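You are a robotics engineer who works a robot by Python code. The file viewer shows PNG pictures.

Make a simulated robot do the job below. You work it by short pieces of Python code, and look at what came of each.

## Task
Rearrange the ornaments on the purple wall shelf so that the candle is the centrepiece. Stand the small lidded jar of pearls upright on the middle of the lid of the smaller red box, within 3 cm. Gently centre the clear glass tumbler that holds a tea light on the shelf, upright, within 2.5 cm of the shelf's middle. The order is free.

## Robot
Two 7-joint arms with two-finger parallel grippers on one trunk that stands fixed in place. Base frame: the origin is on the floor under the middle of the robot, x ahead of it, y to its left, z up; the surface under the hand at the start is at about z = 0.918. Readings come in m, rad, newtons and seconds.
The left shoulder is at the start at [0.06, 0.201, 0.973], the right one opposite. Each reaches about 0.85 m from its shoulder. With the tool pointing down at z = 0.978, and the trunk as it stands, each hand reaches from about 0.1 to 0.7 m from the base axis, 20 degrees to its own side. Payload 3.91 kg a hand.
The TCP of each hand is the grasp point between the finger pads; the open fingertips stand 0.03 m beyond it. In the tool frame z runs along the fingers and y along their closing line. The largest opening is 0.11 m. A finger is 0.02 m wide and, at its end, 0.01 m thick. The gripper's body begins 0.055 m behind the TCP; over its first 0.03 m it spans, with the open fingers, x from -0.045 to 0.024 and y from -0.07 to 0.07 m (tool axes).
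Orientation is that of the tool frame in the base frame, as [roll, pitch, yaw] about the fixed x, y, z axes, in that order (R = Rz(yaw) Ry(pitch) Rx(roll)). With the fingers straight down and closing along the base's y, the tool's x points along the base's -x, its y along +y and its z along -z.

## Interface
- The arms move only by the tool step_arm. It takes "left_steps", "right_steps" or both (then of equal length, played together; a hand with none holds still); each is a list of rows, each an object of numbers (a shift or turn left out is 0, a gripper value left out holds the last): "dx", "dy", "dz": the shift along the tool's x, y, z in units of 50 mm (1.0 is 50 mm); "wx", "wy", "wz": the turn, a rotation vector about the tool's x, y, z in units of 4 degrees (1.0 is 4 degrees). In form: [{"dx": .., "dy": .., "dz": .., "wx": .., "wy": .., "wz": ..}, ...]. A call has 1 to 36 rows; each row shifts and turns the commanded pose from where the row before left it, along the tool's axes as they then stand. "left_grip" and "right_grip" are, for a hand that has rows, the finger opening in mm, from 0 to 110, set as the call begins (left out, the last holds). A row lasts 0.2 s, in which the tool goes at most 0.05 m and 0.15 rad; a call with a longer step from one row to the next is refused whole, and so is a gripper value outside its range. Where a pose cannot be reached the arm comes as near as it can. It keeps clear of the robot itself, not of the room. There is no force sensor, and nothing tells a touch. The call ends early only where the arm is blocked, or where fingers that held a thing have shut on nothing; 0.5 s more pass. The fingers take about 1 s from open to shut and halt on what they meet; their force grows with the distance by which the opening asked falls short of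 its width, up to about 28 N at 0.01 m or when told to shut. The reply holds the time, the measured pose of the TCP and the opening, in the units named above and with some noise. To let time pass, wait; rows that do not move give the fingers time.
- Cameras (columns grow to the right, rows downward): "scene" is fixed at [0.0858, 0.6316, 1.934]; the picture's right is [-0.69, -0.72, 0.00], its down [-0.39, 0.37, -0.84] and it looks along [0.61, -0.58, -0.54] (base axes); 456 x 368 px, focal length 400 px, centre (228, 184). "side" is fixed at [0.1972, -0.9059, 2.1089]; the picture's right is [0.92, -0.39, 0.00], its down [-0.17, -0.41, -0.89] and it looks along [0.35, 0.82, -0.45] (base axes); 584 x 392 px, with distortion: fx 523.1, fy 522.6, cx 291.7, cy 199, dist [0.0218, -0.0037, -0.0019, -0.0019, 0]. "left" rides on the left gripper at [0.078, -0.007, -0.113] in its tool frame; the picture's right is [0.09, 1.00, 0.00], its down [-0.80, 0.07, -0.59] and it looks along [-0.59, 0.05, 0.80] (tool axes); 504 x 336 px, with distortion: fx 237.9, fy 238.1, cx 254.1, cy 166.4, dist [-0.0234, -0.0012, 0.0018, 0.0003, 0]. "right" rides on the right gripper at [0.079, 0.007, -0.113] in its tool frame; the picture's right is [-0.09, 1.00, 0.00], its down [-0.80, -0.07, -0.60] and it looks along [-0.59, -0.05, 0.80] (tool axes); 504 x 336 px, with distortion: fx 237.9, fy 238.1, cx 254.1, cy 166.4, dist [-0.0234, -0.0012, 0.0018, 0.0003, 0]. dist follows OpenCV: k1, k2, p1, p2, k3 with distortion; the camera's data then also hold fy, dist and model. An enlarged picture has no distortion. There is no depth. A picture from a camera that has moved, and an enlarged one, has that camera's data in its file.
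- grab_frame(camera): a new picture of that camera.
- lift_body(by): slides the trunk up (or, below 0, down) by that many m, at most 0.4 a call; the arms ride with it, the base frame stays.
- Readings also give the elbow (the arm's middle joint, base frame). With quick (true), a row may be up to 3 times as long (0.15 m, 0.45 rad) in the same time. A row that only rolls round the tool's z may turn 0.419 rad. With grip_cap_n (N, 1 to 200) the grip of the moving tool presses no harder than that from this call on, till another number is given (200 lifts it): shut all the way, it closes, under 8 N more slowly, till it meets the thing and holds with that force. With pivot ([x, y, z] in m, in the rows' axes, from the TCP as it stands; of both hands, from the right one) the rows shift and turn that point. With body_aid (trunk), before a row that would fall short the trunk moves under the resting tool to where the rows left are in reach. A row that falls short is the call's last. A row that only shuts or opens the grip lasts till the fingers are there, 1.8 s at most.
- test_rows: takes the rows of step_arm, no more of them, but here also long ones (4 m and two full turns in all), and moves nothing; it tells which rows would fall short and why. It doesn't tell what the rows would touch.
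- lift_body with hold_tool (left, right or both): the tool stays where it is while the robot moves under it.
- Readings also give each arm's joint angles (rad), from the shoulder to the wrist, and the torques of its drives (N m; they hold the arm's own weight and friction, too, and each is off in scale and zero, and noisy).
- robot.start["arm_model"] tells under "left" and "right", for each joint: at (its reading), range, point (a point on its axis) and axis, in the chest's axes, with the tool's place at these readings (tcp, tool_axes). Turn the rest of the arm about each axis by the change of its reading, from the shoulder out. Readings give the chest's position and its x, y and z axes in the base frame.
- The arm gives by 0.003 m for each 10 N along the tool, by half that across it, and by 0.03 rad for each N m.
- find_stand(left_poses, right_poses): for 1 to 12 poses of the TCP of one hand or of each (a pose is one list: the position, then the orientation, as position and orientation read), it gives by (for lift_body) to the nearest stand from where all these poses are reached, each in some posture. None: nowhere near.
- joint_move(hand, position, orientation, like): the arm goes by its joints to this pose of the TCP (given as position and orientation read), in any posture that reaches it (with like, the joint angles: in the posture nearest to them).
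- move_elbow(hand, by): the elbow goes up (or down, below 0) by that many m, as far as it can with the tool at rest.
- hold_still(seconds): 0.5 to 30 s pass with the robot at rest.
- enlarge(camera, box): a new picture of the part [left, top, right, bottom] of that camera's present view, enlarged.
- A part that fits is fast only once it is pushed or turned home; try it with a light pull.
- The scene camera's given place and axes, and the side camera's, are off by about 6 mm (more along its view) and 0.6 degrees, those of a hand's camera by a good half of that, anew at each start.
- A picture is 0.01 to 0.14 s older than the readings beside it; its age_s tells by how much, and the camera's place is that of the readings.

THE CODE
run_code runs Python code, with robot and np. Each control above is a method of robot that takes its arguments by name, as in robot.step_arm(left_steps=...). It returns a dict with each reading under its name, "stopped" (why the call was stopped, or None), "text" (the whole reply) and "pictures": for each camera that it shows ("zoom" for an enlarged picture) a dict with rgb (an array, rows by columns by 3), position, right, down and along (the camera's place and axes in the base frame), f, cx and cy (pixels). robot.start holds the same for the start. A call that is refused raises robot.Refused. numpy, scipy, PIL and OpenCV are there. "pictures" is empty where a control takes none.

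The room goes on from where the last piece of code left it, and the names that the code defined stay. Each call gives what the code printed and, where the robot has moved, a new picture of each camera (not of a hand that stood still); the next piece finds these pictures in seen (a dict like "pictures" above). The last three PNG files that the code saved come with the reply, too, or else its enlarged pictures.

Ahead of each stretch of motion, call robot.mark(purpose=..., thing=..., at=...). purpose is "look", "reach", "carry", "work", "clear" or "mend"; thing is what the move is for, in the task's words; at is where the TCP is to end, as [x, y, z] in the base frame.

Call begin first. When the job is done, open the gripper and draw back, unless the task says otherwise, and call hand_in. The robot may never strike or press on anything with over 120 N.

Request:
begin()

```text
The code runs in /workdir/runs/start0.
t: 0.0
left_position: [0.42, 0.2017, 1.2136]
left_orientation: [-3.141, 0.0, -3.141]
left_grip_width: 0.1102
left_joint angles: [-0.513, 0.279, -0.162, 0.984, -0.311, 1.986, 0.243]
left_joint torques: [-4.19, -9.54, 2.46, -5.54, -0.18, 0.04, 0.08]
left_elbow: [0.1382, 0.2693, 1.294]
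right_position: [0.4197, -0.2027, 1.2154]
right_orientation: [3.141, -0.003, 3.142]
right_grip_width: 0.1098
right_joint angles: [-0.478, 0.278, -0.11, 0.984, -0.325, 1.99, 0.253]
right_joint torques: [-3.69, -7.22, 1.51, -6.5, 0.04, 0.01, 0.04]
right_elbow: [0.1443, -0.2703, 1.2933]
trunk travel left (down, up): [-0.417, 0.173]
chest position: [0.0015, -0.0001, 0.9721]
chest axes: [[1.0, 0.0, -0.0016], [0.0, 1.0, 0.0], [0.0016, 0.0, 1.0]]
at 0 s; pictures: scene, right, left, side
```

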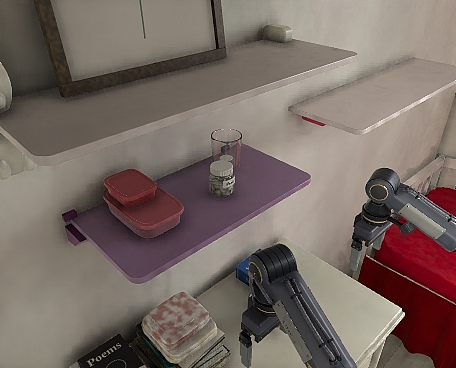

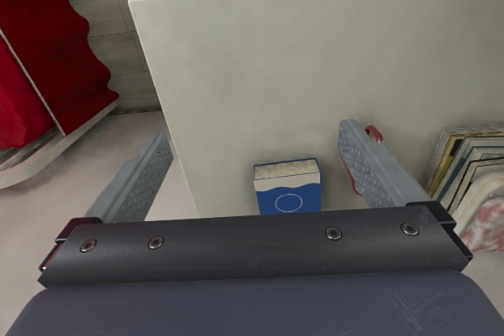

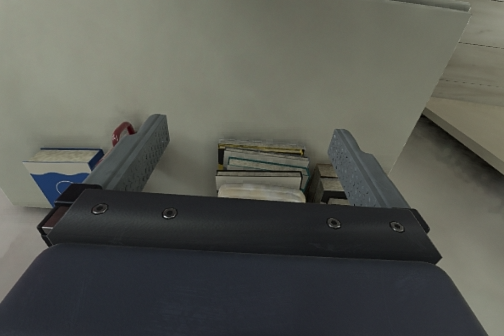

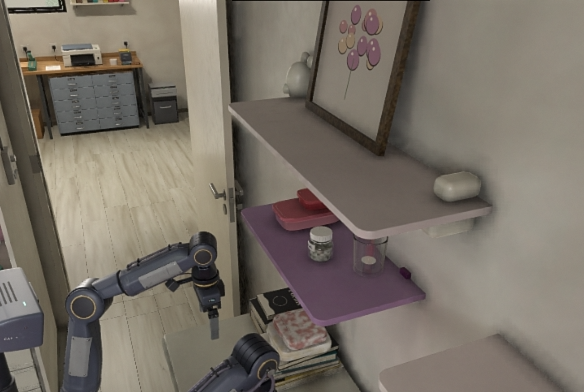

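```python
print(robot.start.keys())
print(robot.start['arm_model'])
for k,v in robot.start['pictures'].items():
    print(k,{a:b for a,b in v.items() if a!='rgb'})
from PIL import Image
z1=robot.enlarge(camera='scene',box=[50,110,330,300])
z2=robot.enlarge(camera='side',box=[230,170,440,340])
Image.fromarray(z1['pictures']['zoom']['rgb']).save('a.png')
Image.fromarray(z2['pictures']['zoom']['rgb']).save('b.png')
for z in (z1,z2):
    print({a:b for a,b in z['pictures']['zoom'].items() if a!='rgb'}, z['pictures']['zoom']['rgb'].shape)
print(z1['text'])
```

```text
dict_keys(['stopped', 'text', 't', 'left_position', 'left_orientation', 'left_grip_width', 'left_joint angles', 'left_joint torques', 'left_elbow', 'right_position', 'right_orientation', 'right_grip_width', 'right_joint angles', 'right_joint torques', 'right_elbow', 'trunk travel left (down, up)', 'chest position', 'chest axes', 'pictures', 'arm_model'])
{'left': {'at': [-0.51243, 0.27943, -0.16249, 0.98524, -0.31032, 1.98618, 0.24208], 'range': [[-2.25147, 2.25147], [-1.46608, 2.05949], [-2.56563, 2.56563], [0.03491, 2.6529], [-2.86234, 2.86234], [-2.00713, 2.00713], [-3.00197, 3.00197]], 'point': [[0.0587, 0.1462, -0.1509], [0.0585, 0.2014, 0.0003], [0.0827, 0.222, 0.0966], [0.1392, 0.2699, 0.3213], [0.2278, 0.248, 0.3618], [0.4161, 0.2014, 0.4479], [0.4162, 0.2014, 0.3779]], 'axis': [[-0.0015, 0.3429, 0.9394], [0.4907, 0.8187, -0.2981], [-0.2388, -0.2026, -0.9497], [0.3487, 0.8949, -0.2786], [-0.8873, 0.2194, -0.4056], [0.2398, 0.9708, 0.0006], [-0.0024, 0.0, 1.0]], 'slides': [False, False, False, False, False, False, False], 'tcp': [0.4166, 0.2014, 0.2429], 'tool_axes': [[-1.0, 0.0, -0.0024], [0.0, 1.0, 0.0], [0.0024, 0.0, -1.0]]}, 'right': {'at': [-0.47857, 0.27751, -0.11065, 0.98524, -0.32411, 1.9902, 0.25325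], 'range': [[-2.25147, 2.25147], [-1.46608, 2.05949], [-2.56563, 2.56563], [0.03491, 2.6529], [-2.86234, 2.86234], [-2.00713, 2.00713], [-3.00197, 3.00197]], 'point': [[0.0587, -0.1462, -0.1509], [0.0585, -0.2014, 0.0003], [0.083, -0.2228, 0.0963], [0.1402, -0.2728, 0.3204], [0.2284, -0.25, 0.3613], [0.4158, -0.2014, 0.4481], [0.4159, -0.2014, 0.3781]], 'axis': [[0.0015, 0.3429, -0.9394], [-0.461, 0.8339, 0.3037], [0.2418, -0.2113, 0.9471], [-0.3638, 0.8851, 0.2903], [0.8833, 0.2289, 0.4092], [-0.2507, 0.9681, -0.0003], [0.0021, 0.0002, -1.0]], 'slides': [False, False, False, False, False, False, False], 'tcp': [0.4162, -0.2014, 0.2431], 'tool_axes': [[-1.0, -0.0002, -0.0021], [-0.0002, 1.0, 0.0002], [0.0021, 0.0002, -1.0]]}}
scene {'position': array([0.0858, 0.6316, 1.934 ]), 'right': array([-0.6903, -0.7236,  0.    ]), 'down': array([-0.3928,  0.3747, -0.8398]), 'along': array([ 0.6076, -0.5797, -0.5429]), 'f': 400.5, 'cx': 228.0, 'cy': 184.0, 'age_s': 0.051}
right {'position': array([ 0.3417, -0.1951,  1.3276]), 'right': array([ 8.790e-02,  9.961e-01, -6.000e-04]), 'down': array([ 0.8027, -0.0706,  0.5922]), 'along': array([ 0.5899, -0.0526, -0.8058]), 'f': 237.9, 'cx': 254.1, 'cy': 166.4, 'fy': 238.1, 'dist': array([-0.0234, -0.0012,  0.0018,  0.0003,  0.    ]), 'model': 'radial', 'age_s': 0.027}
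left {'position': array([0.343 , 0.1951, 1.3284]), 'right': array([-8.780e-02,  9.961e-01, -3.000e-04]), 'down': array([0.8016, 0.0708, 0.5937]), 'along': array([ 0.5914,  0.0518, -0.8047]), 'f': 237.9, 'cx': 254.1, 'cy': 166.4, 'fy': 238.1, 'dist': array([-0.0234, -0.0012,  0.0018,  0.0003,  0.    ]), 'model': 'radial', 'age_s': 0.029}
side {'position': array([ 0.1972, -0.9059,  2.1089]), 'right': array([ 0.9223, -0.3866,  0.    ]), 'down': array([-0.1737, -0.4144, -0.8934]), 'along': array([ 0.3454,  0.8239, -0.4493]), 'f': 523.1, 'cx': 291.7, 'cy': 199.0, 'fy': 522.6, 'dist': array([ 0.0218, -0.0037, -0.0019, -0.0019,  0.    ]), 'model': 'radial', 'age_s': 0.049}
{'position': array([0.0858, 0.6316, 1.934 ]), 'right': array([-0.6903, -0.7236,  0.    ]), 'down': array([-0.3928,  0.3747, -0.8398]), 'along': array([ 0.6076, -0.5797, -0.5429]), 'f': 652.3, 'cx': 289.9, 'cy': 149.8, 'age_s': 0.051} (368, 456, 3)
{'position': array([ 0.1972, -0.9059,  2.1089]), 'right': array([ 0.9223, -0.3866,  0.    ]), 'down': array([-0.1737, -0.4144, -0.8934]), 'along': array([ 0.3454,  0.8239, -0.4493]), 'f': 1203.4, 'cx': 192.2, 'cy': 66.7, 'age_s': 0.049} (391, 584, 3)
1.63 times; it has an f, cx and cy of its own
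at 0 s; pictures: a.png, b.png
```

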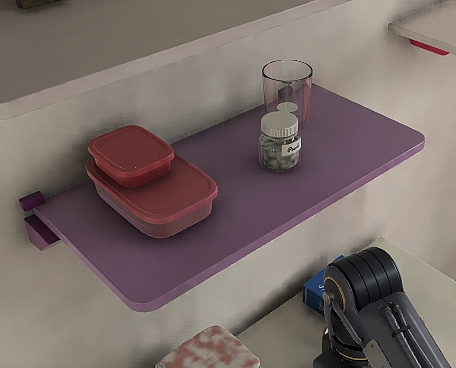

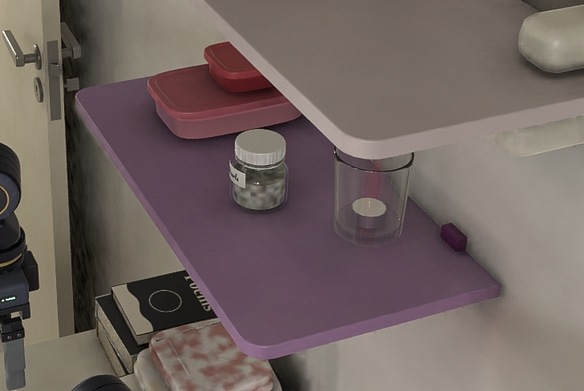

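```python
import cv2
Z={}
def zoom(cam,box,name,up=2):
    z=robot.enlarge(camera=cam,box=box)['pictures']['zoom']
    Z[name]=z
    im=Image.fromarray(z['rgb']); im=im.resize((im.width*up,im.height*up),Image.BICUBIC); im.save(name+'.png')
    z['up']=up
    return z
def ray(p,u,v):
    up=p.get('up',1)
    u=(u+0.5)/up-0.5; v=(v+0.5)/up-0.5
    if 'dist' in p:
        K=np.array([[p['f'],0,p['cx']],[0,p.get('fy',p['f']),p['cy']],[0,0,1]])
        x,y=cv2.undistortPoints(np.array([[[u,v]]],float),K,np.array(p['dist']))[0,0]
    else:
        x=(u-p['cx'])/p['f']; y=(v-p['cy'])/p.get('fy',p['f'])
    d=np.array(p['along'])+x*np.array(p['right'])+y*np.array(p['down'])
    return np.array(p['position']),d/np.linalg.norm(d)
def proj(p,X):
    X=np.atleast_2d(X)-np.array(p['position'])
    c=np.stack([X@p['right'],X@p['down'],X@p['along']],1)
    x=c[:,0]/c[:,2]; y=c[:,1]/c[:,2]
    if 'dist' in p:
        k1,k2,p1,p2,k3=p['dist']; r2=x*x+y*y
        rad=1+k1*r2+k2*r2*r2+k3*r2**3
        x,y=x*rad+2*p1*x*y+p2*(r2+2*x*x), y*rad+p1*(r2+2*y*y)+2*p2*x*y
    up=p.get('up',1)
    u=x*p['f']+p['cx']; v=y*p.get('fy',p['f'])+p['cy']
    return np.stack([(u+0.5)*up-0.5,(v+0.5)*up-0.5],1)
def tri(*rs):
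    A=np.zeros((3,3));b=np.zeros(3)
    for o,d in rs:
        M=np.eye(3)-np.outer(d,d);A+=M;b+=M@o
    X=np.linalg.solve(A,b)
    return X,[float(np.linalg.norm(np.cross(X-o,d))) for o,d in rs]
def onz(r,z):
    o,d=r; return o+d*(z-o[2])/d[2]
zoom('scene',[185,120,281,198],'s1')
zoom('side',[295,215,395,282],'d1')
zoom('scene',[95,160,195,241],'s2')
```

```text
at 0 s; pictures: s1.png, d1.png, s2.png
```

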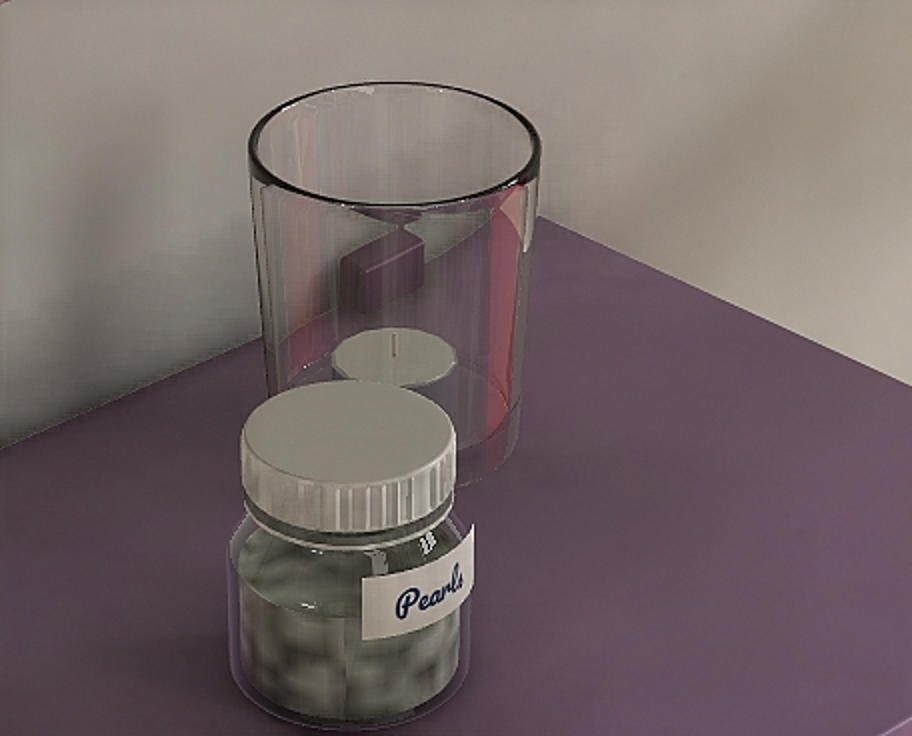

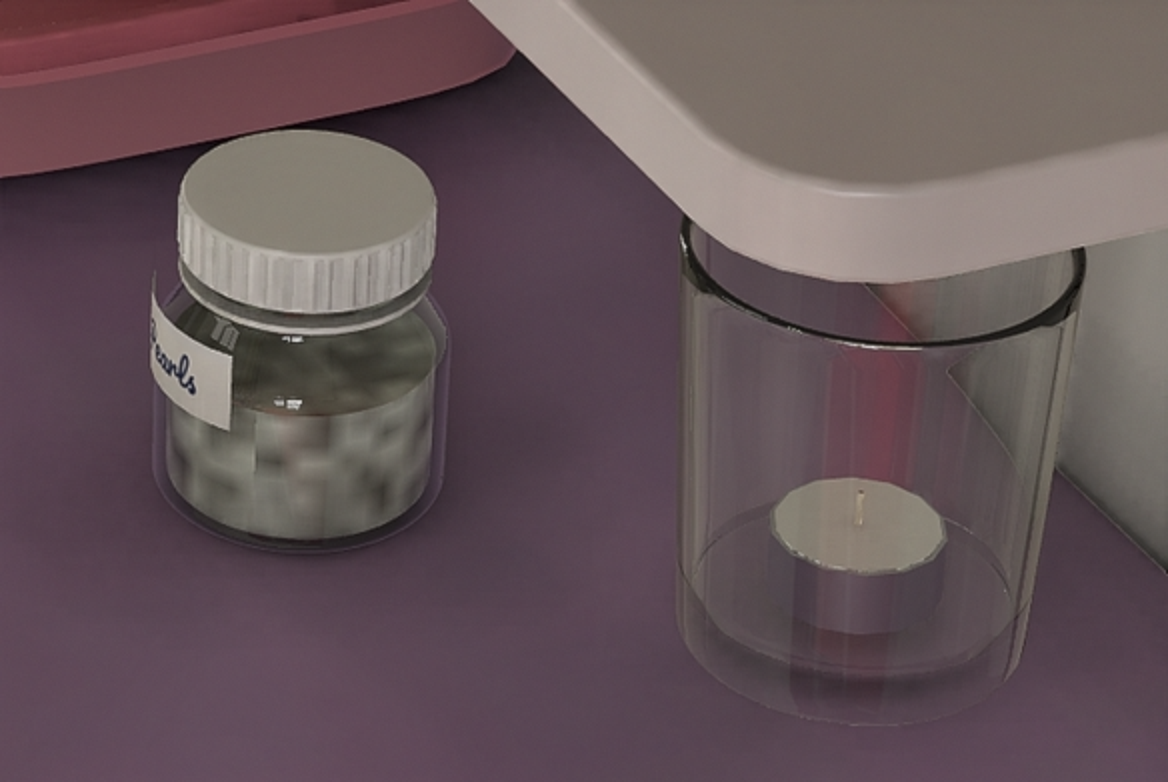

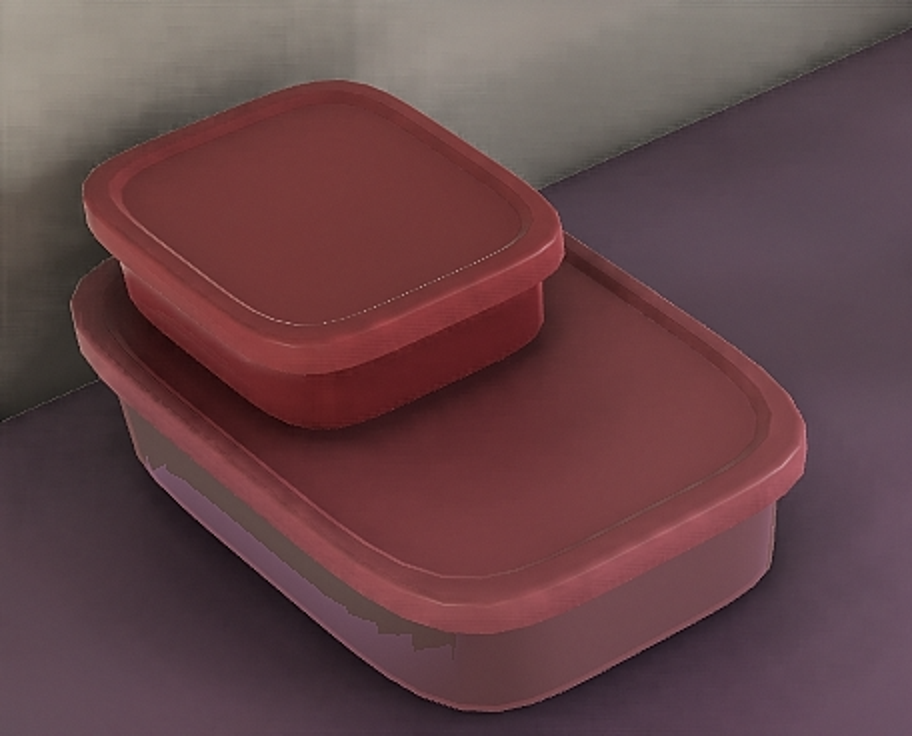

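```python
print('jar lid',tri(ray(Z['s1'],348,432),ray(Z['d1'],308,191)))
print('candle',tri(ray(Z['s1'],394,357),ray(Z['d1'],859,524)))
zoom('side',[235,175,345,249],'d2')
zoom('side',[295,245,435,339],'d3')
zoom('scene',[55,195,175,292],'s3')
```

```text
jar lid (array([0.68705283, 0.08246095, 1.46304946]), [0.004416301495063729, 0.004416301495064021])
candle (array([ 0.76863242, -0.01042379,  1.4158049 ]), [0.004502777490494099, 0.0045027774904943425])
at 0 s; pictures: d2.png, d3.png, s3.png
```

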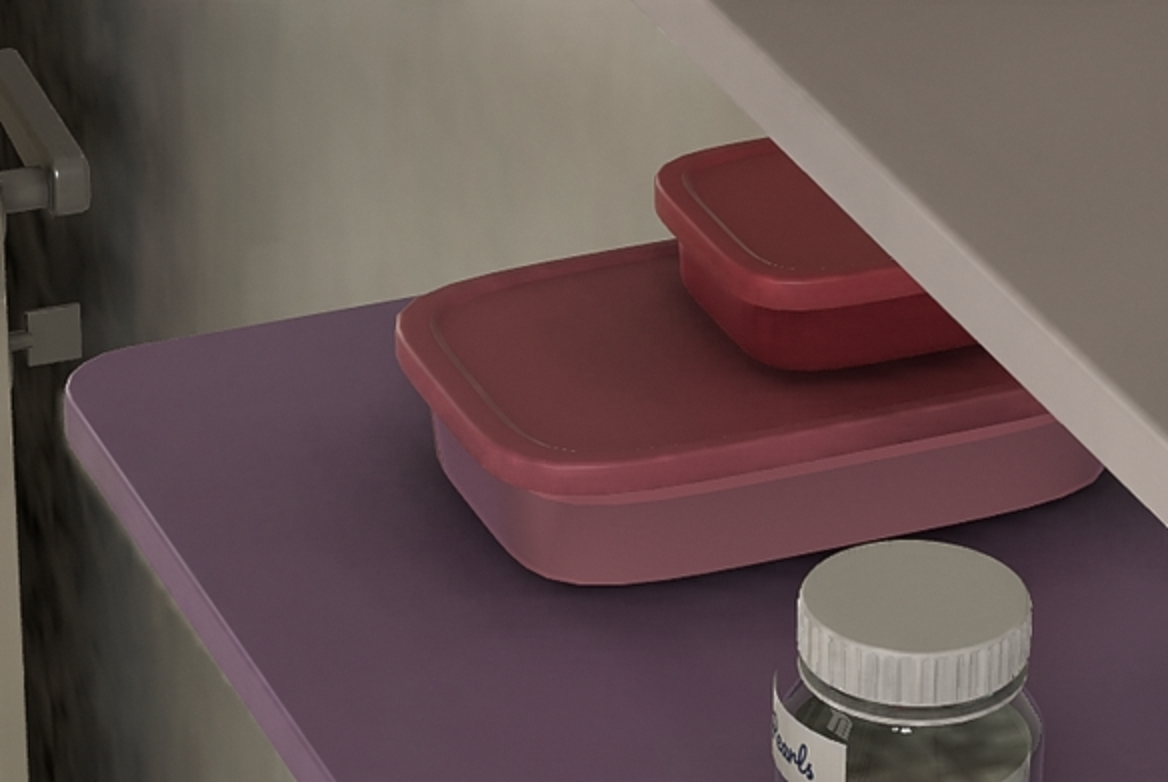

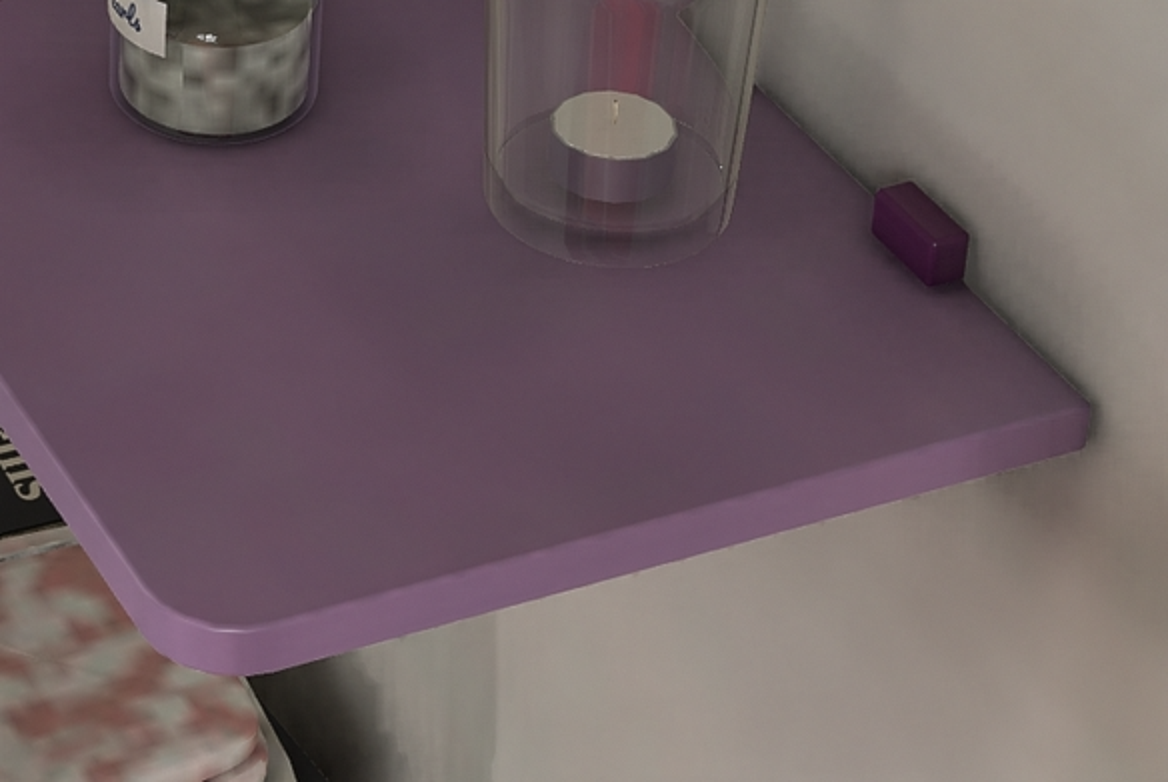

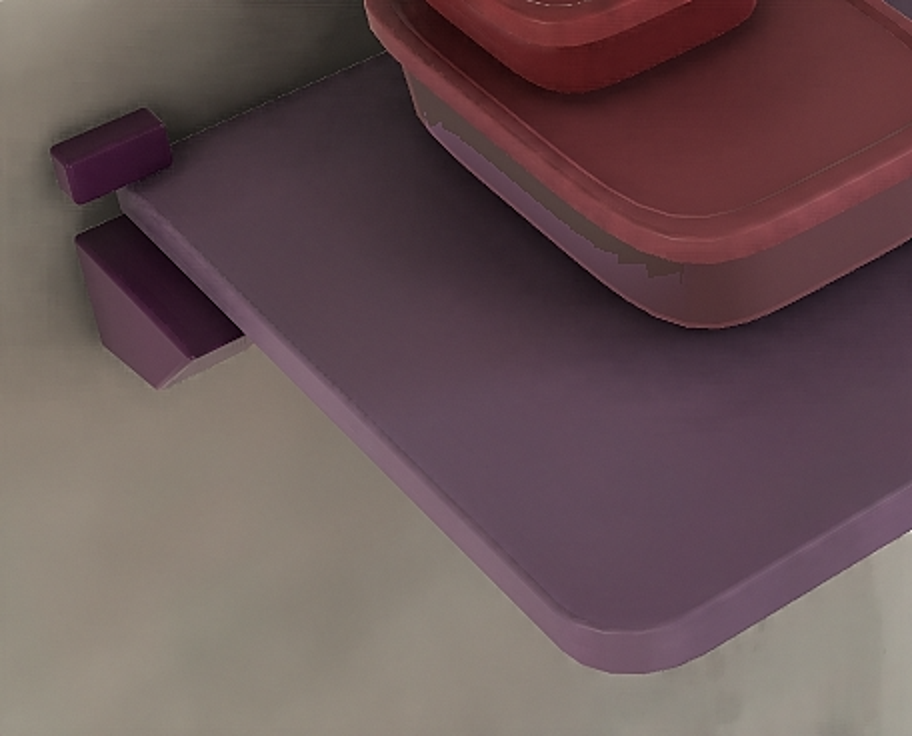

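```python
zoom('scene',[220,125,320,206],'s4')
zoom('scene',[250,20,370,117],'s5')
zoom('side',[330,150,510,271],'d4')
```

```text
at 0 s; pictures: s4.png, s5.png, d4.png
```

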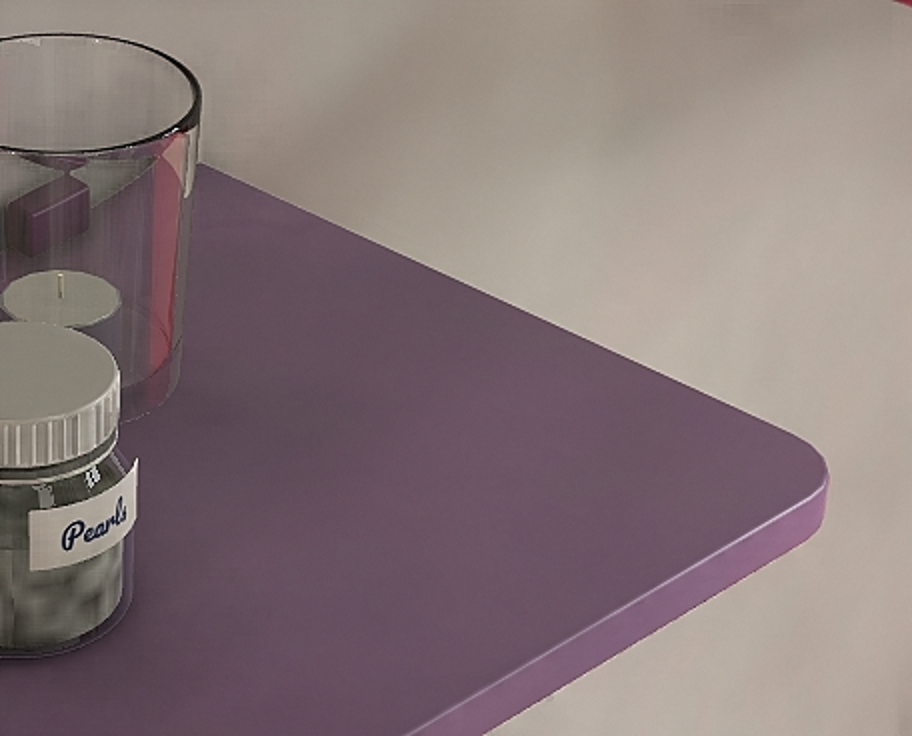

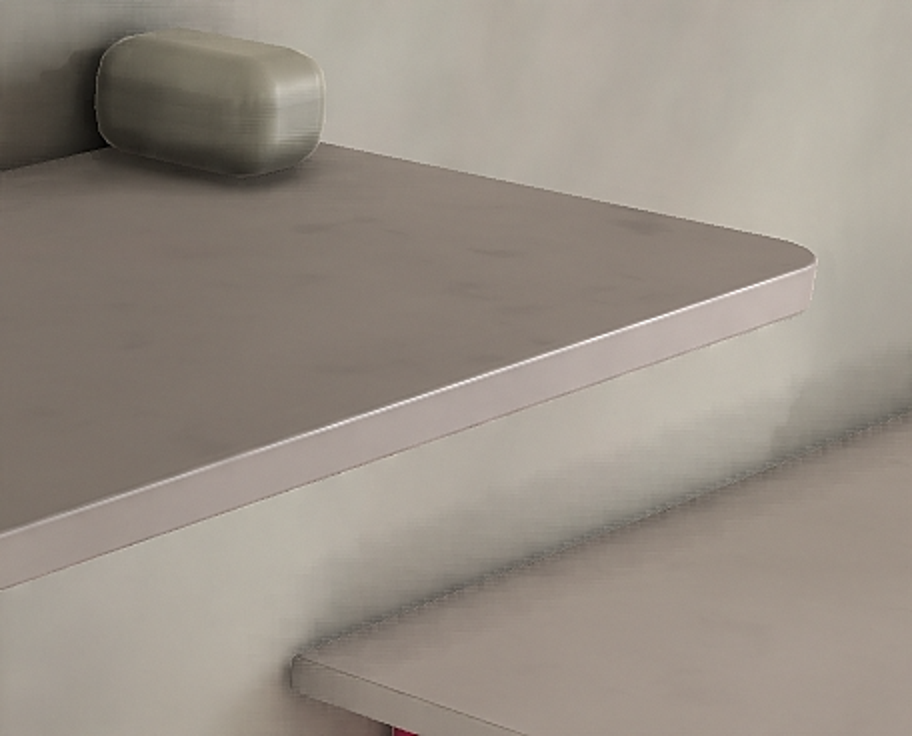

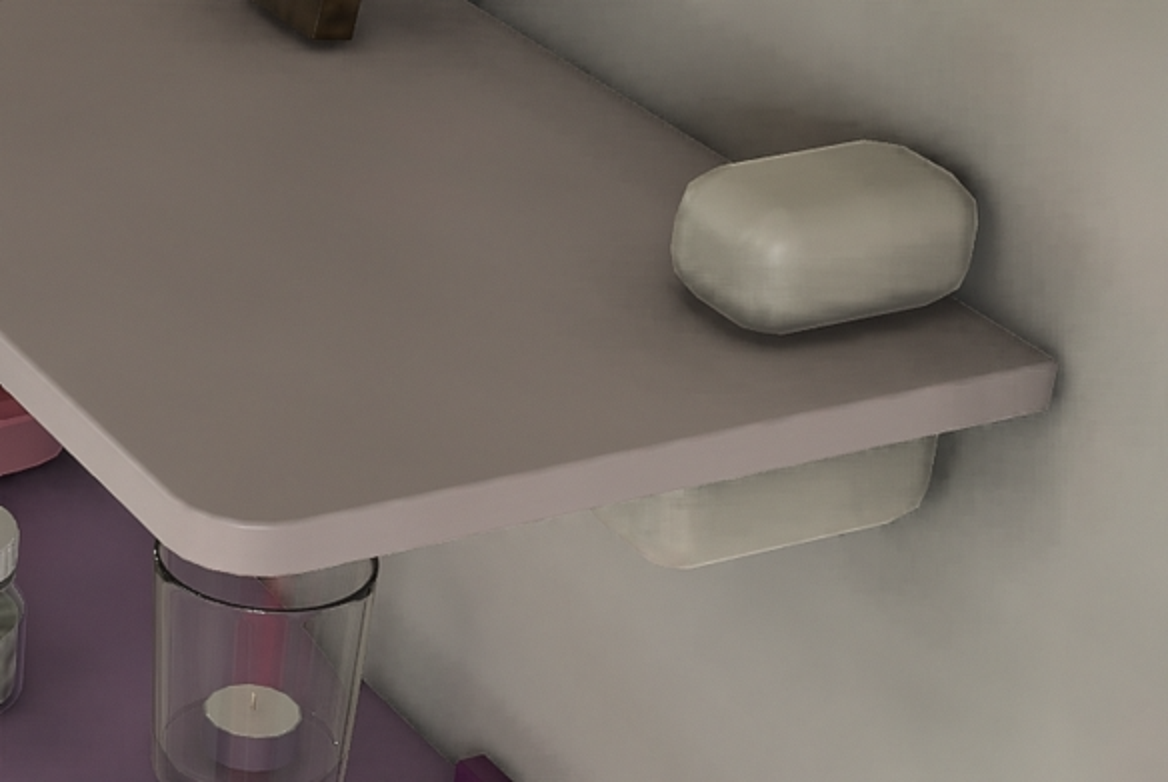

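```python
np.set_printoptions(precision=4,suppress=True,linewidth=150)
edges={'front_s':[('s3',700,612),('s3',910,485),('s4',410,733),('s4',800,503)],
'front_d':[('d2',70,407),('d2',330,775),('d3',3,375),('d3',140,585)],
'right_s':[('s4',205,165),('s4',780,428)],
'right_d':[('d3',280,625),('d3',1088,403)],
'left_s':[('s3',122,188),('s3',550,605)],
'left_d':[('d2',140,346),('d2',410,297)],
'back_s':[('s3',180,145),('s3',385,52),('s2',545,188),('s2',908,30),('s1',2,447),('s1',255,341)],
'back_d':[('d3',760,88),('d3',870,192),('d3',970,288),('d3',1088,402)]}
for z in (1.38,1.39,1.40):
    print(z)
    for k,v in edges.items():
        print(' ',k,[onz(ray(Z[n],a,b),z)[:2].round(3).tolist() for n,a,b in v])
up={'front_s':[('s5',2,533),('s5',790,274)],'front_d':[('d4',2,332),('d4',160,490),('d2',700,0),('d2',1165,443)],'right_s':[('s5',325,143),('s5',770,237)],'right_d':[('d4',320,520),('d4',1055,361)]}
for z in (1.66,1.68,1.70,1.72):
    print(z)
    for k,v in up.items():
        print(' ',k,[onz(ray(Z[n],a,b),z)[:2].round(3).tolist() for n,a,b in v])
```

```text
1.38
  front_s [[0.581, 0.369], [0.581, 0.304], [0.578, 0.042], [0.576, -0.121]]
  front_d [[0.584, 0.401], [0.585, 0.192], [0.584, -0.003], [0.582, -0.099]]
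  right_s [[0.841, -0.149], [0.605, -0.15]]
  right_d [[0.608, -0.128], [0.854, -0.13]]
  left_s [[0.842, 0.396], [0.609, 0.395]]
  left_d [[0.614, 0.428], [0.696, 0.427]]
  back_s [[0.85, 0.374], [0.851, 0.305], [0.848, 0.166], [0.846, 0.034], [0.847, 0.067], [0.844, -0.027]]
  back_d [[0.855, 0.041], [0.855, -0.02], [0.855, -0.072], [0.854, -0.13]]
1.39
  front_s [[0.572, 0.374], [0.572, 0.31], [0.569, 0.053], [0.567, -0.108]]
  front_d [[0.579, 0.383], [0.579, 0.177], [0.579, -0.016], [0.577, -0.11]]
  right_s [[0.827, -0.134], [0.596, -0.136]]
  right_d [[0.603, -0.138], [0.845, -0.141]]
  left_s [[0.828, 0.4], [0.6, 0.399]]
  left_d [[0.608, 0.41], [0.689, 0.408]]
  back_s [[0.836, 0.379], [0.837, 0.311], [0.834, 0.174], [0.832, 0.045], [0.834, 0.078], [0.831, -0.016]]
  back_d [[0.846, 0.028], [0.846, -0.032], [0.846, -0.084], [0.845, -0.14]]
1.4
  front_s [[0.563, 0.379], [0.563, 0.316], [0.56, 0.063], [0.558, -0.094]]
  front_d [[0.574, 0.365], [0.574, 0.162], [0.574, -0.028], [0.571, -0.122]]
  right_s [[0.814, -0.12], [0.587, -0.122]]
  right_d [[0.597, -0.149], [0.836, -0.151]]
  left_s [[0.815, 0.405], [0.59, 0.404]]
  left_d [[0.603, 0.391], [0.682, 0.39]]
  back_s [[0.822, 0.383], [0.823, 0.317], [0.82, 0.183], [0.819, 0.055], [0.82, 0.088], [0.817, -0.004]]
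  back_d [[0.837, 0.015], [0.837, -0.044], [0.837, -0.095], [0.836, -0.151]]
1.66
  front_s [[0.609, 0.072], [0.601, -0.293]]
  front_d [[0.605, -0.12], [0.602, -0.22], [0.604, 0.013], [0.603, -0.185]]
  right_s [[0.82, -0.325], [0.63, -0.329]]
  right_d [[0.634, -0.25], [0.877, -0.253]]
1.68
  front_s [[0.571, 0.113], [0.563, -0.226]]
  front_d [[0.587, -0.155], [0.584, -0.25], [0.586, -0.027], [0.585, -0.217]]
  right_s [[0.766, -0.255], [0.59, -0.259]]
  right_d [[0.614, -0.279], [0.846, -0.282]]
1.7
  front_s [[0.533, 0.153], [0.525, -0.158]]
  front_d [[0.569, -0.19], [0.566, -0.281], [0.568, -0.068], [0.567, -0.249]]
  right_s [[0.713, -0.185], [0.551, -0.189]]
  right_d [[0.595, -0.309], [0.816, -0.312]]
1.72
  front_s [[0.495, 0.194], [0.488, -0.091]]
  front_d [[0.551, -0.225], [0.548, -0.312], [0.549, -0.109], [0.548, -0.282]]
  right_s [[0.659, -0.116], [0.511, -0.119]]
  right_d [[0.575, -0.338], [0.786, -0.341]]
at 0 s; pictures: none, as the robot has not moved
```

```python
zoom('side',[120,225,300,346],'g1')
zoom('scene',[215,235,345,368],'g2')
zoom('scene',[320,160,456,290],'g3')
S=robot.start
from scipy.spatial.transform import Rotation as Rot
def RM(o): return Rot.from_euler('xyz',o).as_matrix()
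def draw(name,pts,out=None,col=(0,255,0),lines=False):
    im=np.array(Image.open(name+'.png').convert('RGB'))
    for u,v in proj(Z[name],pts):
        cv2.circle(im,(int(round(u)),int(round(v))),2,col,-1)
    Image.fromarray(im).save((out or name+'_o')+'.png')
def gp(h,r):
    p=np.array(r[h+'_position']);R=RM(r[h+'_orientation']);w=r[h+'_grip_width']/2
    L=[[0,0,0],[0.078,-0.007 if h=='left' else 0.007,-0.113],[0,0,-0.205]]
    for s in(-1,1):
        for x in(-.01,.01): L.append([x,s*w,0.03])
        for x in (-.045,.024):
            for z in (-.055,-.085): L.append([x,s*.07,z])
    return p+np.array(L)@R.T
draw('g1',gp('left',S));draw('g2',gp('left',S));draw('g3',gp('right',S))
```

```text
at 0 s; pictures: g1_o.png, g2_o.png, g3_o.png
```

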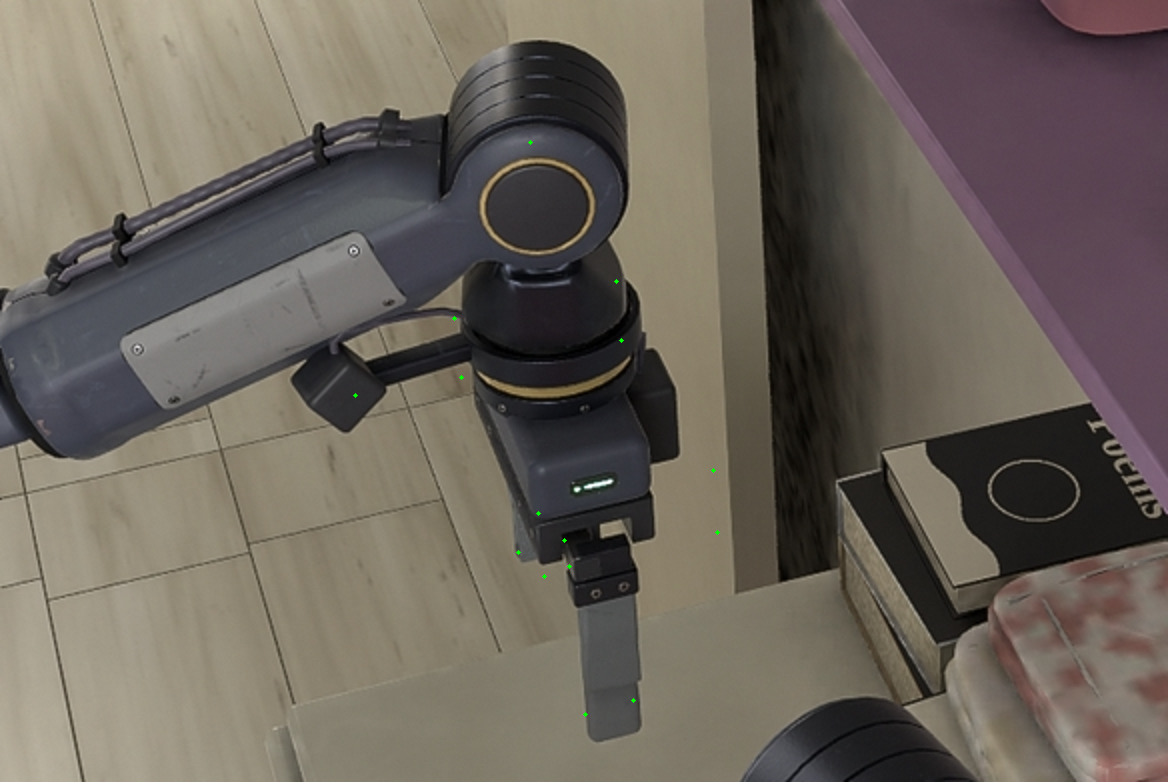

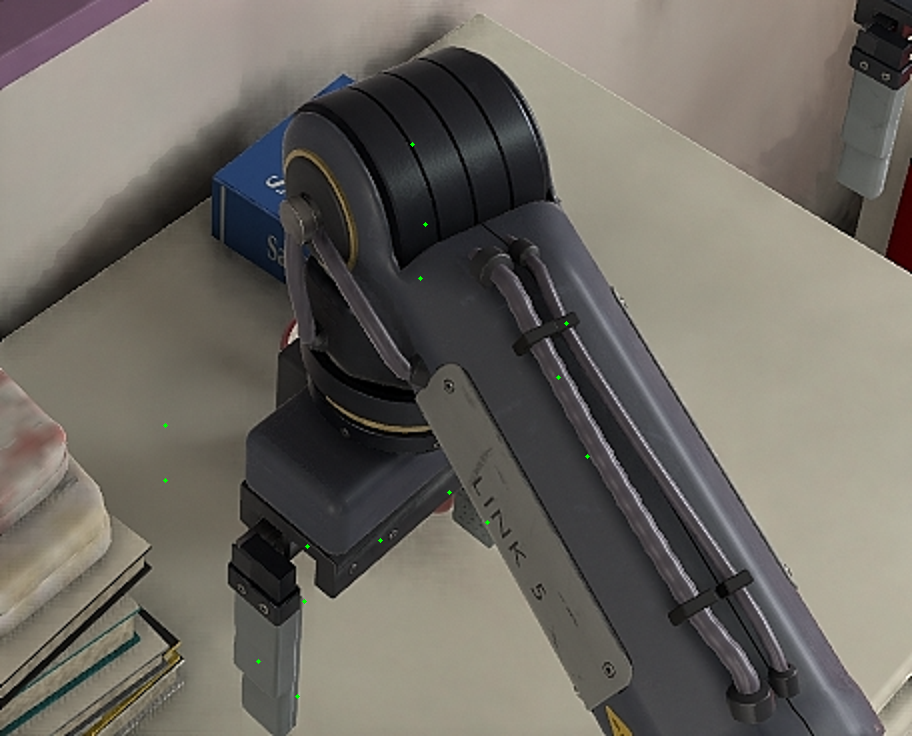

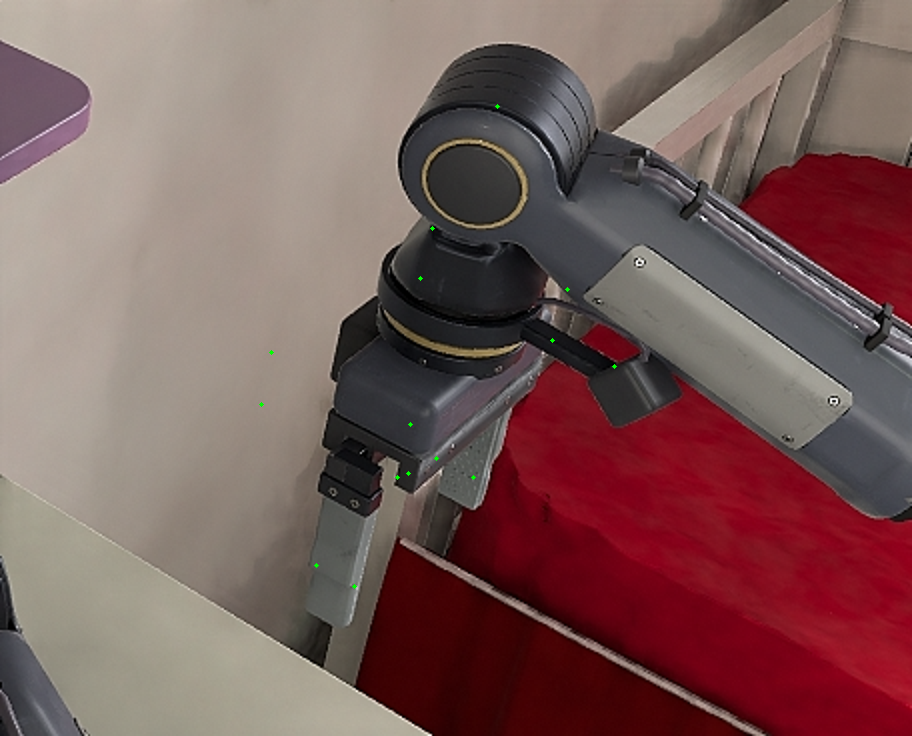

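```python
from scipy.optimize import least_squares
AM=robot.start['arm_model']
def fk(h,q,chest=None,cax=None,full=False):
    m=AM[h];R=np.eye(3);t=np.zeros(3);P=[];A=[]
    for i in range(7):
        a=np.array(m['axis'][i]);a=a/np.linalg.norm(a);p=np.array(m['point'][i])
        P.append(R@p+t);A.append(R@a)
        Ri=Rot.from_rotvec(a*(q[i]-m['at'][i])).as_matrix()
        t=t+R@(p-Ri@p);R=R@Ri
    tcp=R@np.array(m['tcp'])+t;Rt=R@np.array(m['tool_axes']).T
    C=np.eye(3) if cax is None else np.array(cax).T
    c=np.zeros(3) if chest is None else np.array(chest)
    if full: return C@tcp+c,C@Rt,np.array(P)@C.T+c,np.array(A)@C.T
    return C@tcp+c,C@Rt
FL=fk('left',S['left_joint angles'],S['chest position'],S['chest axes'],True)
FR=fk('right',S['right_joint angles'],S['chest position'],S['chest axes'],True)
print(FL[0],FL[2][5],FR[0])
def cor(p,x):
    q=dict(p);R=Rot.from_rotvec(x[3:6]).as_matrix()
    q['position']=np.array(p['position'])+x[:3]
    for k in('right','down','along'): q[k]=R@np.array(p[k])
    return q
def camof(n): return 0 if abs(Z[n]['position'][1]-0.6316)<.01 else 1
def tp(h,r,l): return np.array(r[h+'_position'])+RM(r[h+'_orientation'])@np.array(l)
def res(x):
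    C=lambda n: cor(Z[n],x[6*camof(n):6*camof(n)+6])
    r=list(x[0:3]/.005)+list(x[3:6]/.008)+list(x[6:9]/.005)+list(x[9:12]/.008)
    def pt(n,u,v,X,s):
        o,d=ray(C(n),u,v); r.extend(np.cross(X-o,d)/s)
    d=x[12]
    pt('g1',589,742,tp('left',S,[.01,-.065,.03]),.0015);pt('g1',641,731,tp('left',S,[-.01,-.065,.03]),.0015)
    pt('g2',243,706,tp('left',S,[-.01,.065,.03]),.0015);pt('g2',281,738,tp('left',S,[.01,.065,.03]),.0015)
    pt('g3',305,609,tp('right',S,[-.01,.065,.03]),.0015);pt('g3',346,630,tp('right',S,[.01,.065,.03]),.0015)
    pt('g1',539,206,tp('left',S,[0,0,-.205])-d*FL[3][5],.0015)
    pt('g2',321,208,tp('left',S,[0,0,-.205])+d*FL[3][5],.002)
    pt('g3',475,184,tp('right',S,[0,0,-.205])+d*FR[3][5],.0015)
    pt('s1',348,432,x[13:16],.0005);pt('d1',308,191,x[13:16],.0005)
    pt('s1',394,357,x[16:19],.0005);pt('d1',859,524,x[16:19],.0005)
    z,xf,xb,yr,yl,th=x[19:25]
    ex=np.array([np.cos(th),np.sin(th),0]);ey=np.array([-np.sin(th),np.cos(th),0])
    for k,v in edges.items():
        for n,a,b in v:
            P=onz(ray(C(n),a,b),z)
            r.append({'fr':P@ex-xf,'ba':P@ex-xb,'ri':P@ey-yr,'le':P@ey-yl}[k[:2]]/.002)
    z2,xf2,yr2=x[25:28]
    for k,v in up.items():
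        for n,a,b in v:
            P=onz(ray(C(n),a,b),z2)
            r.append({'fr':P@ex-xf2,'ri':P@ey-yr2}[k[:2]]/.003)
    return np.array(r)
x0=np.r_[np.zeros(12),.04,.687,.082,1.463,.769,-.01,1.416,1.39,.575,.84,-.137,.404,0,1.67,.585,-.27]
sol=least_squares(res,x0);X=sol.x
print(X[:12],X[12],X[13:16],X[16:19],X[19:25],X[25:],sol.cost,sep='\n')
print(np.sqrt(np.diag(np.linalg.inv(sol.jac.T@sol.jac)))[12:])
print(sol.fun.round(1))
```

```text
[0.4185 0.2012 1.2149] [0.4179 0.2013 1.4199] [ 0.4184 -0.2016  1.2147]
[-0.002   0.0044  0.0046 -0.0107 -0.0062  0.0038  0.0006  0.002   0.001   0.0007 -0.0071  0.006 ]
0.037836733602096786
[0.6869 0.0838 1.4743]
[ 0.7686 -0.0089  1.4286]
[ 1.4021  0.5744  0.8408 -0.143   0.3994  0.0027]
[ 1.6898  0.5791 -0.2842]
6.301966919145677
[0.0019 0.0012 0.0013 0.0013 0.0014 0.0014 0.0014 0.0013 0.0013 0.0017 0.0027 0.0027 0.0039 0.0016 0.0022 0.0035]
[-0.4  0.9  0.9 -1.3 -0.8  0.5  0.1  0.4  0.2  0.1 -0.9  0.7  0.3  0.5  0.6 -0.4  0.1 -0.  -0.1  0.1 -0.1 -0.6 -0.5 -0.   0.7  0.1  0.2 -0.1  0.4
 -0.4 -0.  -0.4 -0.6 -0.6 -0.6  0.   0.6  0.1  0.1  0.1  0.1 -0.1  0.1 -0.1 -0.1 -0.1 -0.1  0.1 -0.1  0.1  0.1 -0.1  0.2  0.1 -0.  -0.1  0.3  0.4
 -0.7  0.  -0.  -0.1  0.1  0.2 -0.2 -0.   0.1 -0.7  0.3 -0.1  0.1  0.5 -0.3  0.2  0.2  0.  -0.3  0.2 -0.   0.5 -0.3 -0.1 -0.2 -0.   0.  -0.1  0. ]
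at 0 s; pictures: none, as the robot has not moved
```

```python
CX={'scene':X[:6].copy(),'side':X[6:12].copy()}
Z0=dict(Z)
for n in list(Z): Z[n]=cor(Z0[n],X[6*camof(n):6*camof(n)+6])
def zoom(cam,box,name,up=2):
    z=robot.enlarge(camera=cam,box=box)['pictures']['zoom']
    im=Image.fromarray(z['rgb']); im=im.resize((im.width*up,im.height*up),Image.BICUBIC); im.save(name+'.png')
    z['up']=up;Z0[name]=z
    Z[name]=cor(z,CX[cam]) if cam in CX else z
    return Z[name]
# small box: inner recess outline (white line) in both cameras
sb_s=[(135,220),(200,272),(255,313),(280,323),(310,325),(345,316),(420,283),(500,252),(522,235),(528,215),(515,195),(450,152),(370,110),(335,100),(300,107),(220,140),(140,175),(124,197)]
sb_d=[(690,200),(720,232),(750,258),(775,267),(800,270),(830,268),(684,183),(700,166),(740,156)]
for z in (1.465,1.47,1.475,1.48):
    print(z,'S',[onz(ray(Z['s2'],*p),z)[:2].round(3).tolist() for p in sb_s])
    print(z,'D',[onz(ray(Z['d2'],*p),z)[:2].round(3).tolist() for p in sb_d])
def circ(c,r,z,n=40):
    a=np.linspace(0,2*np.pi,n,endpoint=False);return np.c_[c[0]+r*np.cos(a),c[1]+r*np.sin(a),np.full(n,z)]
J=X[13:15];T=X[16:18];zs=1.402
pts=np.r_[circ(J,.0275,1.4743),circ(J,.0275,1.461),circ(J,.032,zs+.045),circ(J,.032,zs+.003),circ(T,.041,zs+.104),circ(T,.038,zs)]
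draw('s1',pts);draw('d1',pts)
```

```text
1.465 S [[0.807, 0.31], [0.776, 0.31], [0.752, 0.31], [0.744, 0.308], [0.738, 0.303], [0.736, 0.295], [0.736, 0.274], [0.735, 0.253], [0.737, 0.245], [0.744, 0.238], [0.754, 0.235], [0.782, 0.236], [0.814, 0.239], [0.824, 0.243], [0.827, 0.251], [0.827, 0.275], [0.825, 0.298], [0.819, 0.306]]
1.465 D [[0.729, 0.311], [0.728, 0.291], [0.729, 0.274], [0.733, 0.267], [0.739, 0.263], [0.746, 0.261], [0.731, 0.321], [0.739, 0.33], [0.752, 0.331]]
1.47 S [[0.8, 0.313], [0.769, 0.313], [0.745, 0.313], [0.737, 0.311], [0.731, 0.306], [0.729, 0.299], [0.729, 0.278], [0.728, 0.257], [0.73, 0.249], [0.737, 0.243], [0.747, 0.24], [0.775, 0.24], [0.806, 0.243], [0.816, 0.247], [0.819, 0.255], [0.819, 0.279], [0.817, 0.302], [0.811, 0.31]]
1.47 D [[0.724, 0.302], [0.724, 0.281], [0.725, 0.265], [0.729, 0.257], [0.735, 0.253], [0.742, 0.252], [0.727, 0.312], [0.735, 0.32], [0.748, 0.322]]
1.475 S [[0.792, 0.316], [0.761, 0.317], [0.737, 0.317], [0.73, 0.315], [0.725, 0.31], [0.722, 0.302], [0.722, 0.282], [0.721, 0.261], [0.724, 0.253], [0.73, 0.247], [0.74, 0.244], [0.767, 0.244], [0.798, 0.247], [0.809, 0.251], [0.812, 0.259], [0.811, 0.282], [0.81, 0.305], [0.803, 0.313]]
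1.475 D [[0.72, 0.292], [0.72, 0.272], [0.721, 0.255], [0.725, 0.248], [0.73, 0.244], [0.738, 0.243], [0.723, 0.302], [0.731, 0.31], [0.743, 0.312]]
1.48 S [[0.784, 0.32], [0.754, 0.32], [0.73, 0.32], [0.723, 0.318], [0.718, 0.314], [0.715, 0.306], [0.715, 0.286], [0.714, 0.265], [0.717, 0.257], [0.723, 0.251], [0.733, 0.248], [0.76, 0.248], [0.791, 0.252], [0.801, 0.255], [0.804, 0.263], [0.803, 0.286], [0.802, 0.309], [0.795, 0.317]]
1.48 D [[0.716, 0.283], [0.716, 0.263], [0.717, 0.246], [0.721, 0.239], [0.726, 0.235], [0.734, 0.234], [0.719, 0.293], [0.727, 0.301], [0.739, 0.303]]
at 0 s; pictures: s1_o.png, d1_o.png
```

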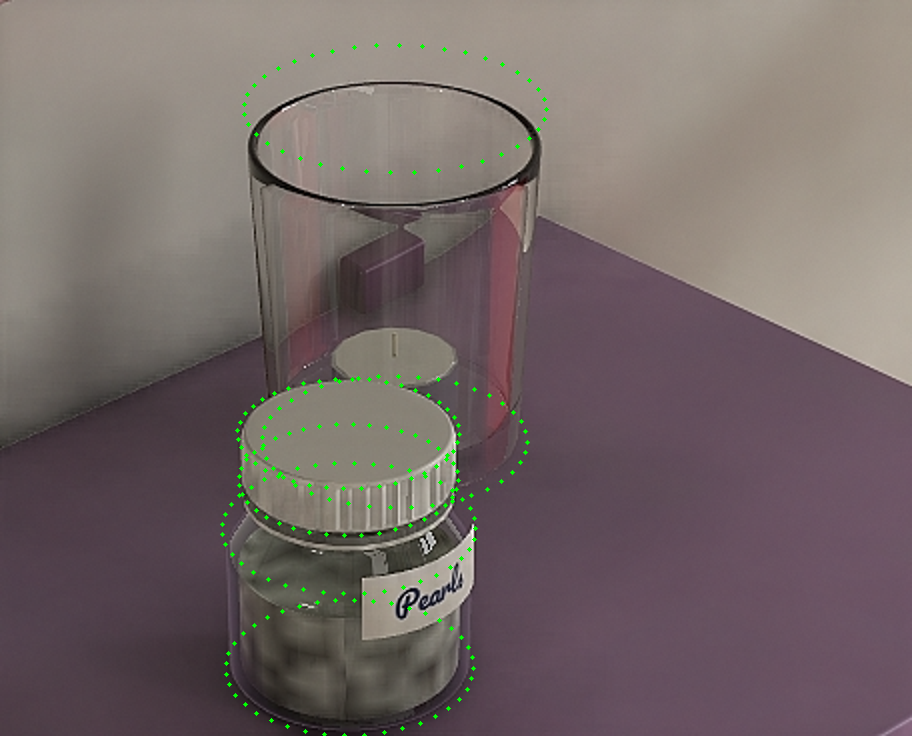

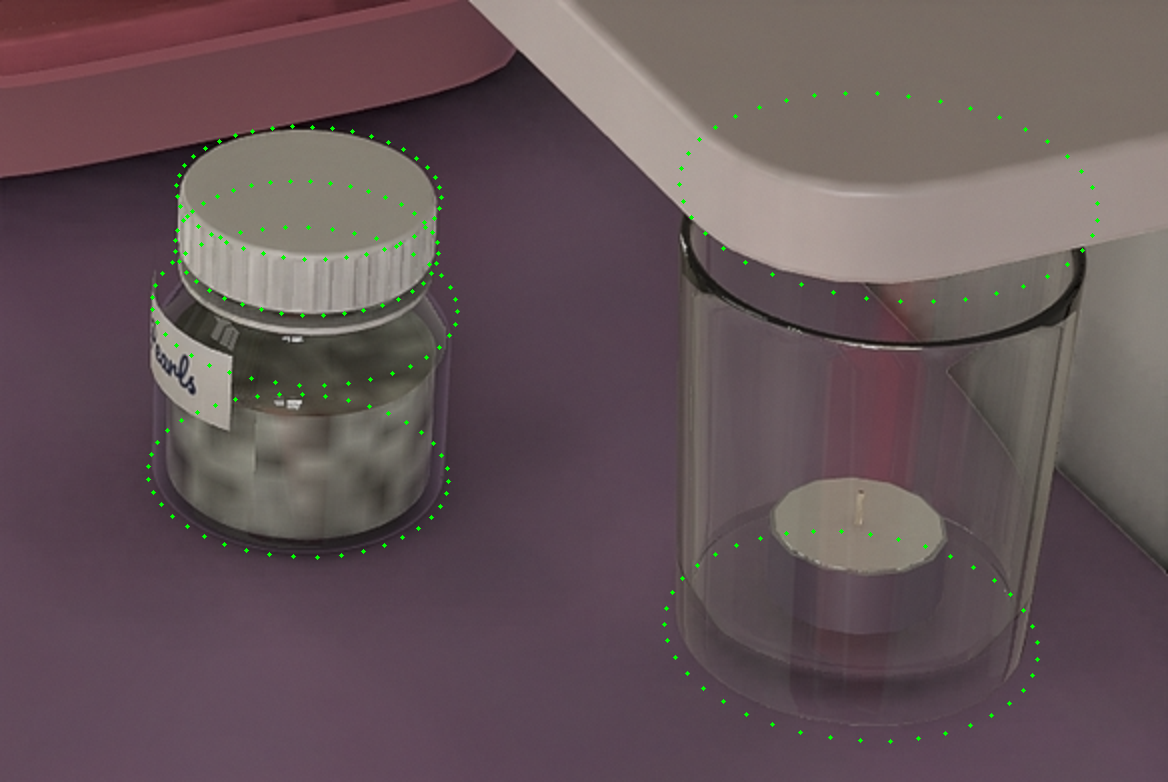

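```python
def intool(n,u,v,h,r,ax,val):
    o,d=ray(Z[n],u,v);p=np.array(r[h+'_position']);R=RM(r[h+'_orientation'])
    o=R.T@(o-p);d=R.T@d;return o+d*(val-o[ax])/d[ax]
print('block',intool('g3',333,370,'right',S,0,-.045),intool('g3',341,320,'right',S,0,-.045),intool('g1',678,455,'left',S,1,-.02),intool('g1',676,380,'left',S,1,-.02))
print('cam',intool('g1',292,380,'left',S,1,-.015),intool('g1',345,432,'left',S,1,-.02),intool('g3',681,392,'right',S,1,.015))
print('flange',intool('g1',641,320,'left',S,1,0),'rail',intool('g1',655,535,'left',S,1,-.055))
def Rlev(yaw,pitch):
    y,p=np.radians([yaw,pitch])
    z=np.array([np.cos(y)*np.cos(p),np.sin(y)*np.cos(p),-np.sin(p)])
    yy=np.array([np.sin(y),-np.cos(y),0]);return np.c_[np.cross(yy,z),yy,z]
def pose(p,R): return list(map(float,p))+list(map(float,Rot.from_matrix(R).as_euler('xyz')))
for e in np.arange(.035,1.0,.1):
    q=list(AM['left']['at']);q[3]=e;F=fk('left',q,full=True);print(round(e,2),np.linalg.norm(F[2][5]-F[2][1]).round(4),end='; ')
print()
B=np.array([.769,.280])
for pit in (0,5,8,10,12,15):
    R=Rlev(6,pit);g=np.r_[B,1.472+.038+.012]-.015*R[:,2]
    print(pit,robot.find_stand(left_poses=[pose(g,R)])['text'])
```

```text
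block [-0.045   0.0142 -0.0634] [-0.045   0.0169 -0.0939] [-0.0431 -0.02   -0.0643] [-0.0442 -0.02   -0.1007]
cam [ 0.1026 -0.015  -0.1368] [ 0.086  -0.02   -0.1114] [ 0.1043  0.015  -0.137 ]
flange [-0.0364  0.     -0.1185] rail [-0.0234 -0.055  -0.0556]
0.04 0.65; 0.14 0.6486; 0.24 0.6456; 0.34 0.641; 0.44 0.6348; 0.54 0.627; 0.64 0.6176; 0.74 0.6067; 0.84 0.5943; 0.94 0.5804; 
solution.py:74: UserWarning: Gimbal lock detected. Setting third angle to zero since it is not possible to uniquely determine all angles.
0 by: None
5 by: None
8 by: None
10 by: None
12 by: None
15 by: None
at 0 s; pictures: scene, side
```

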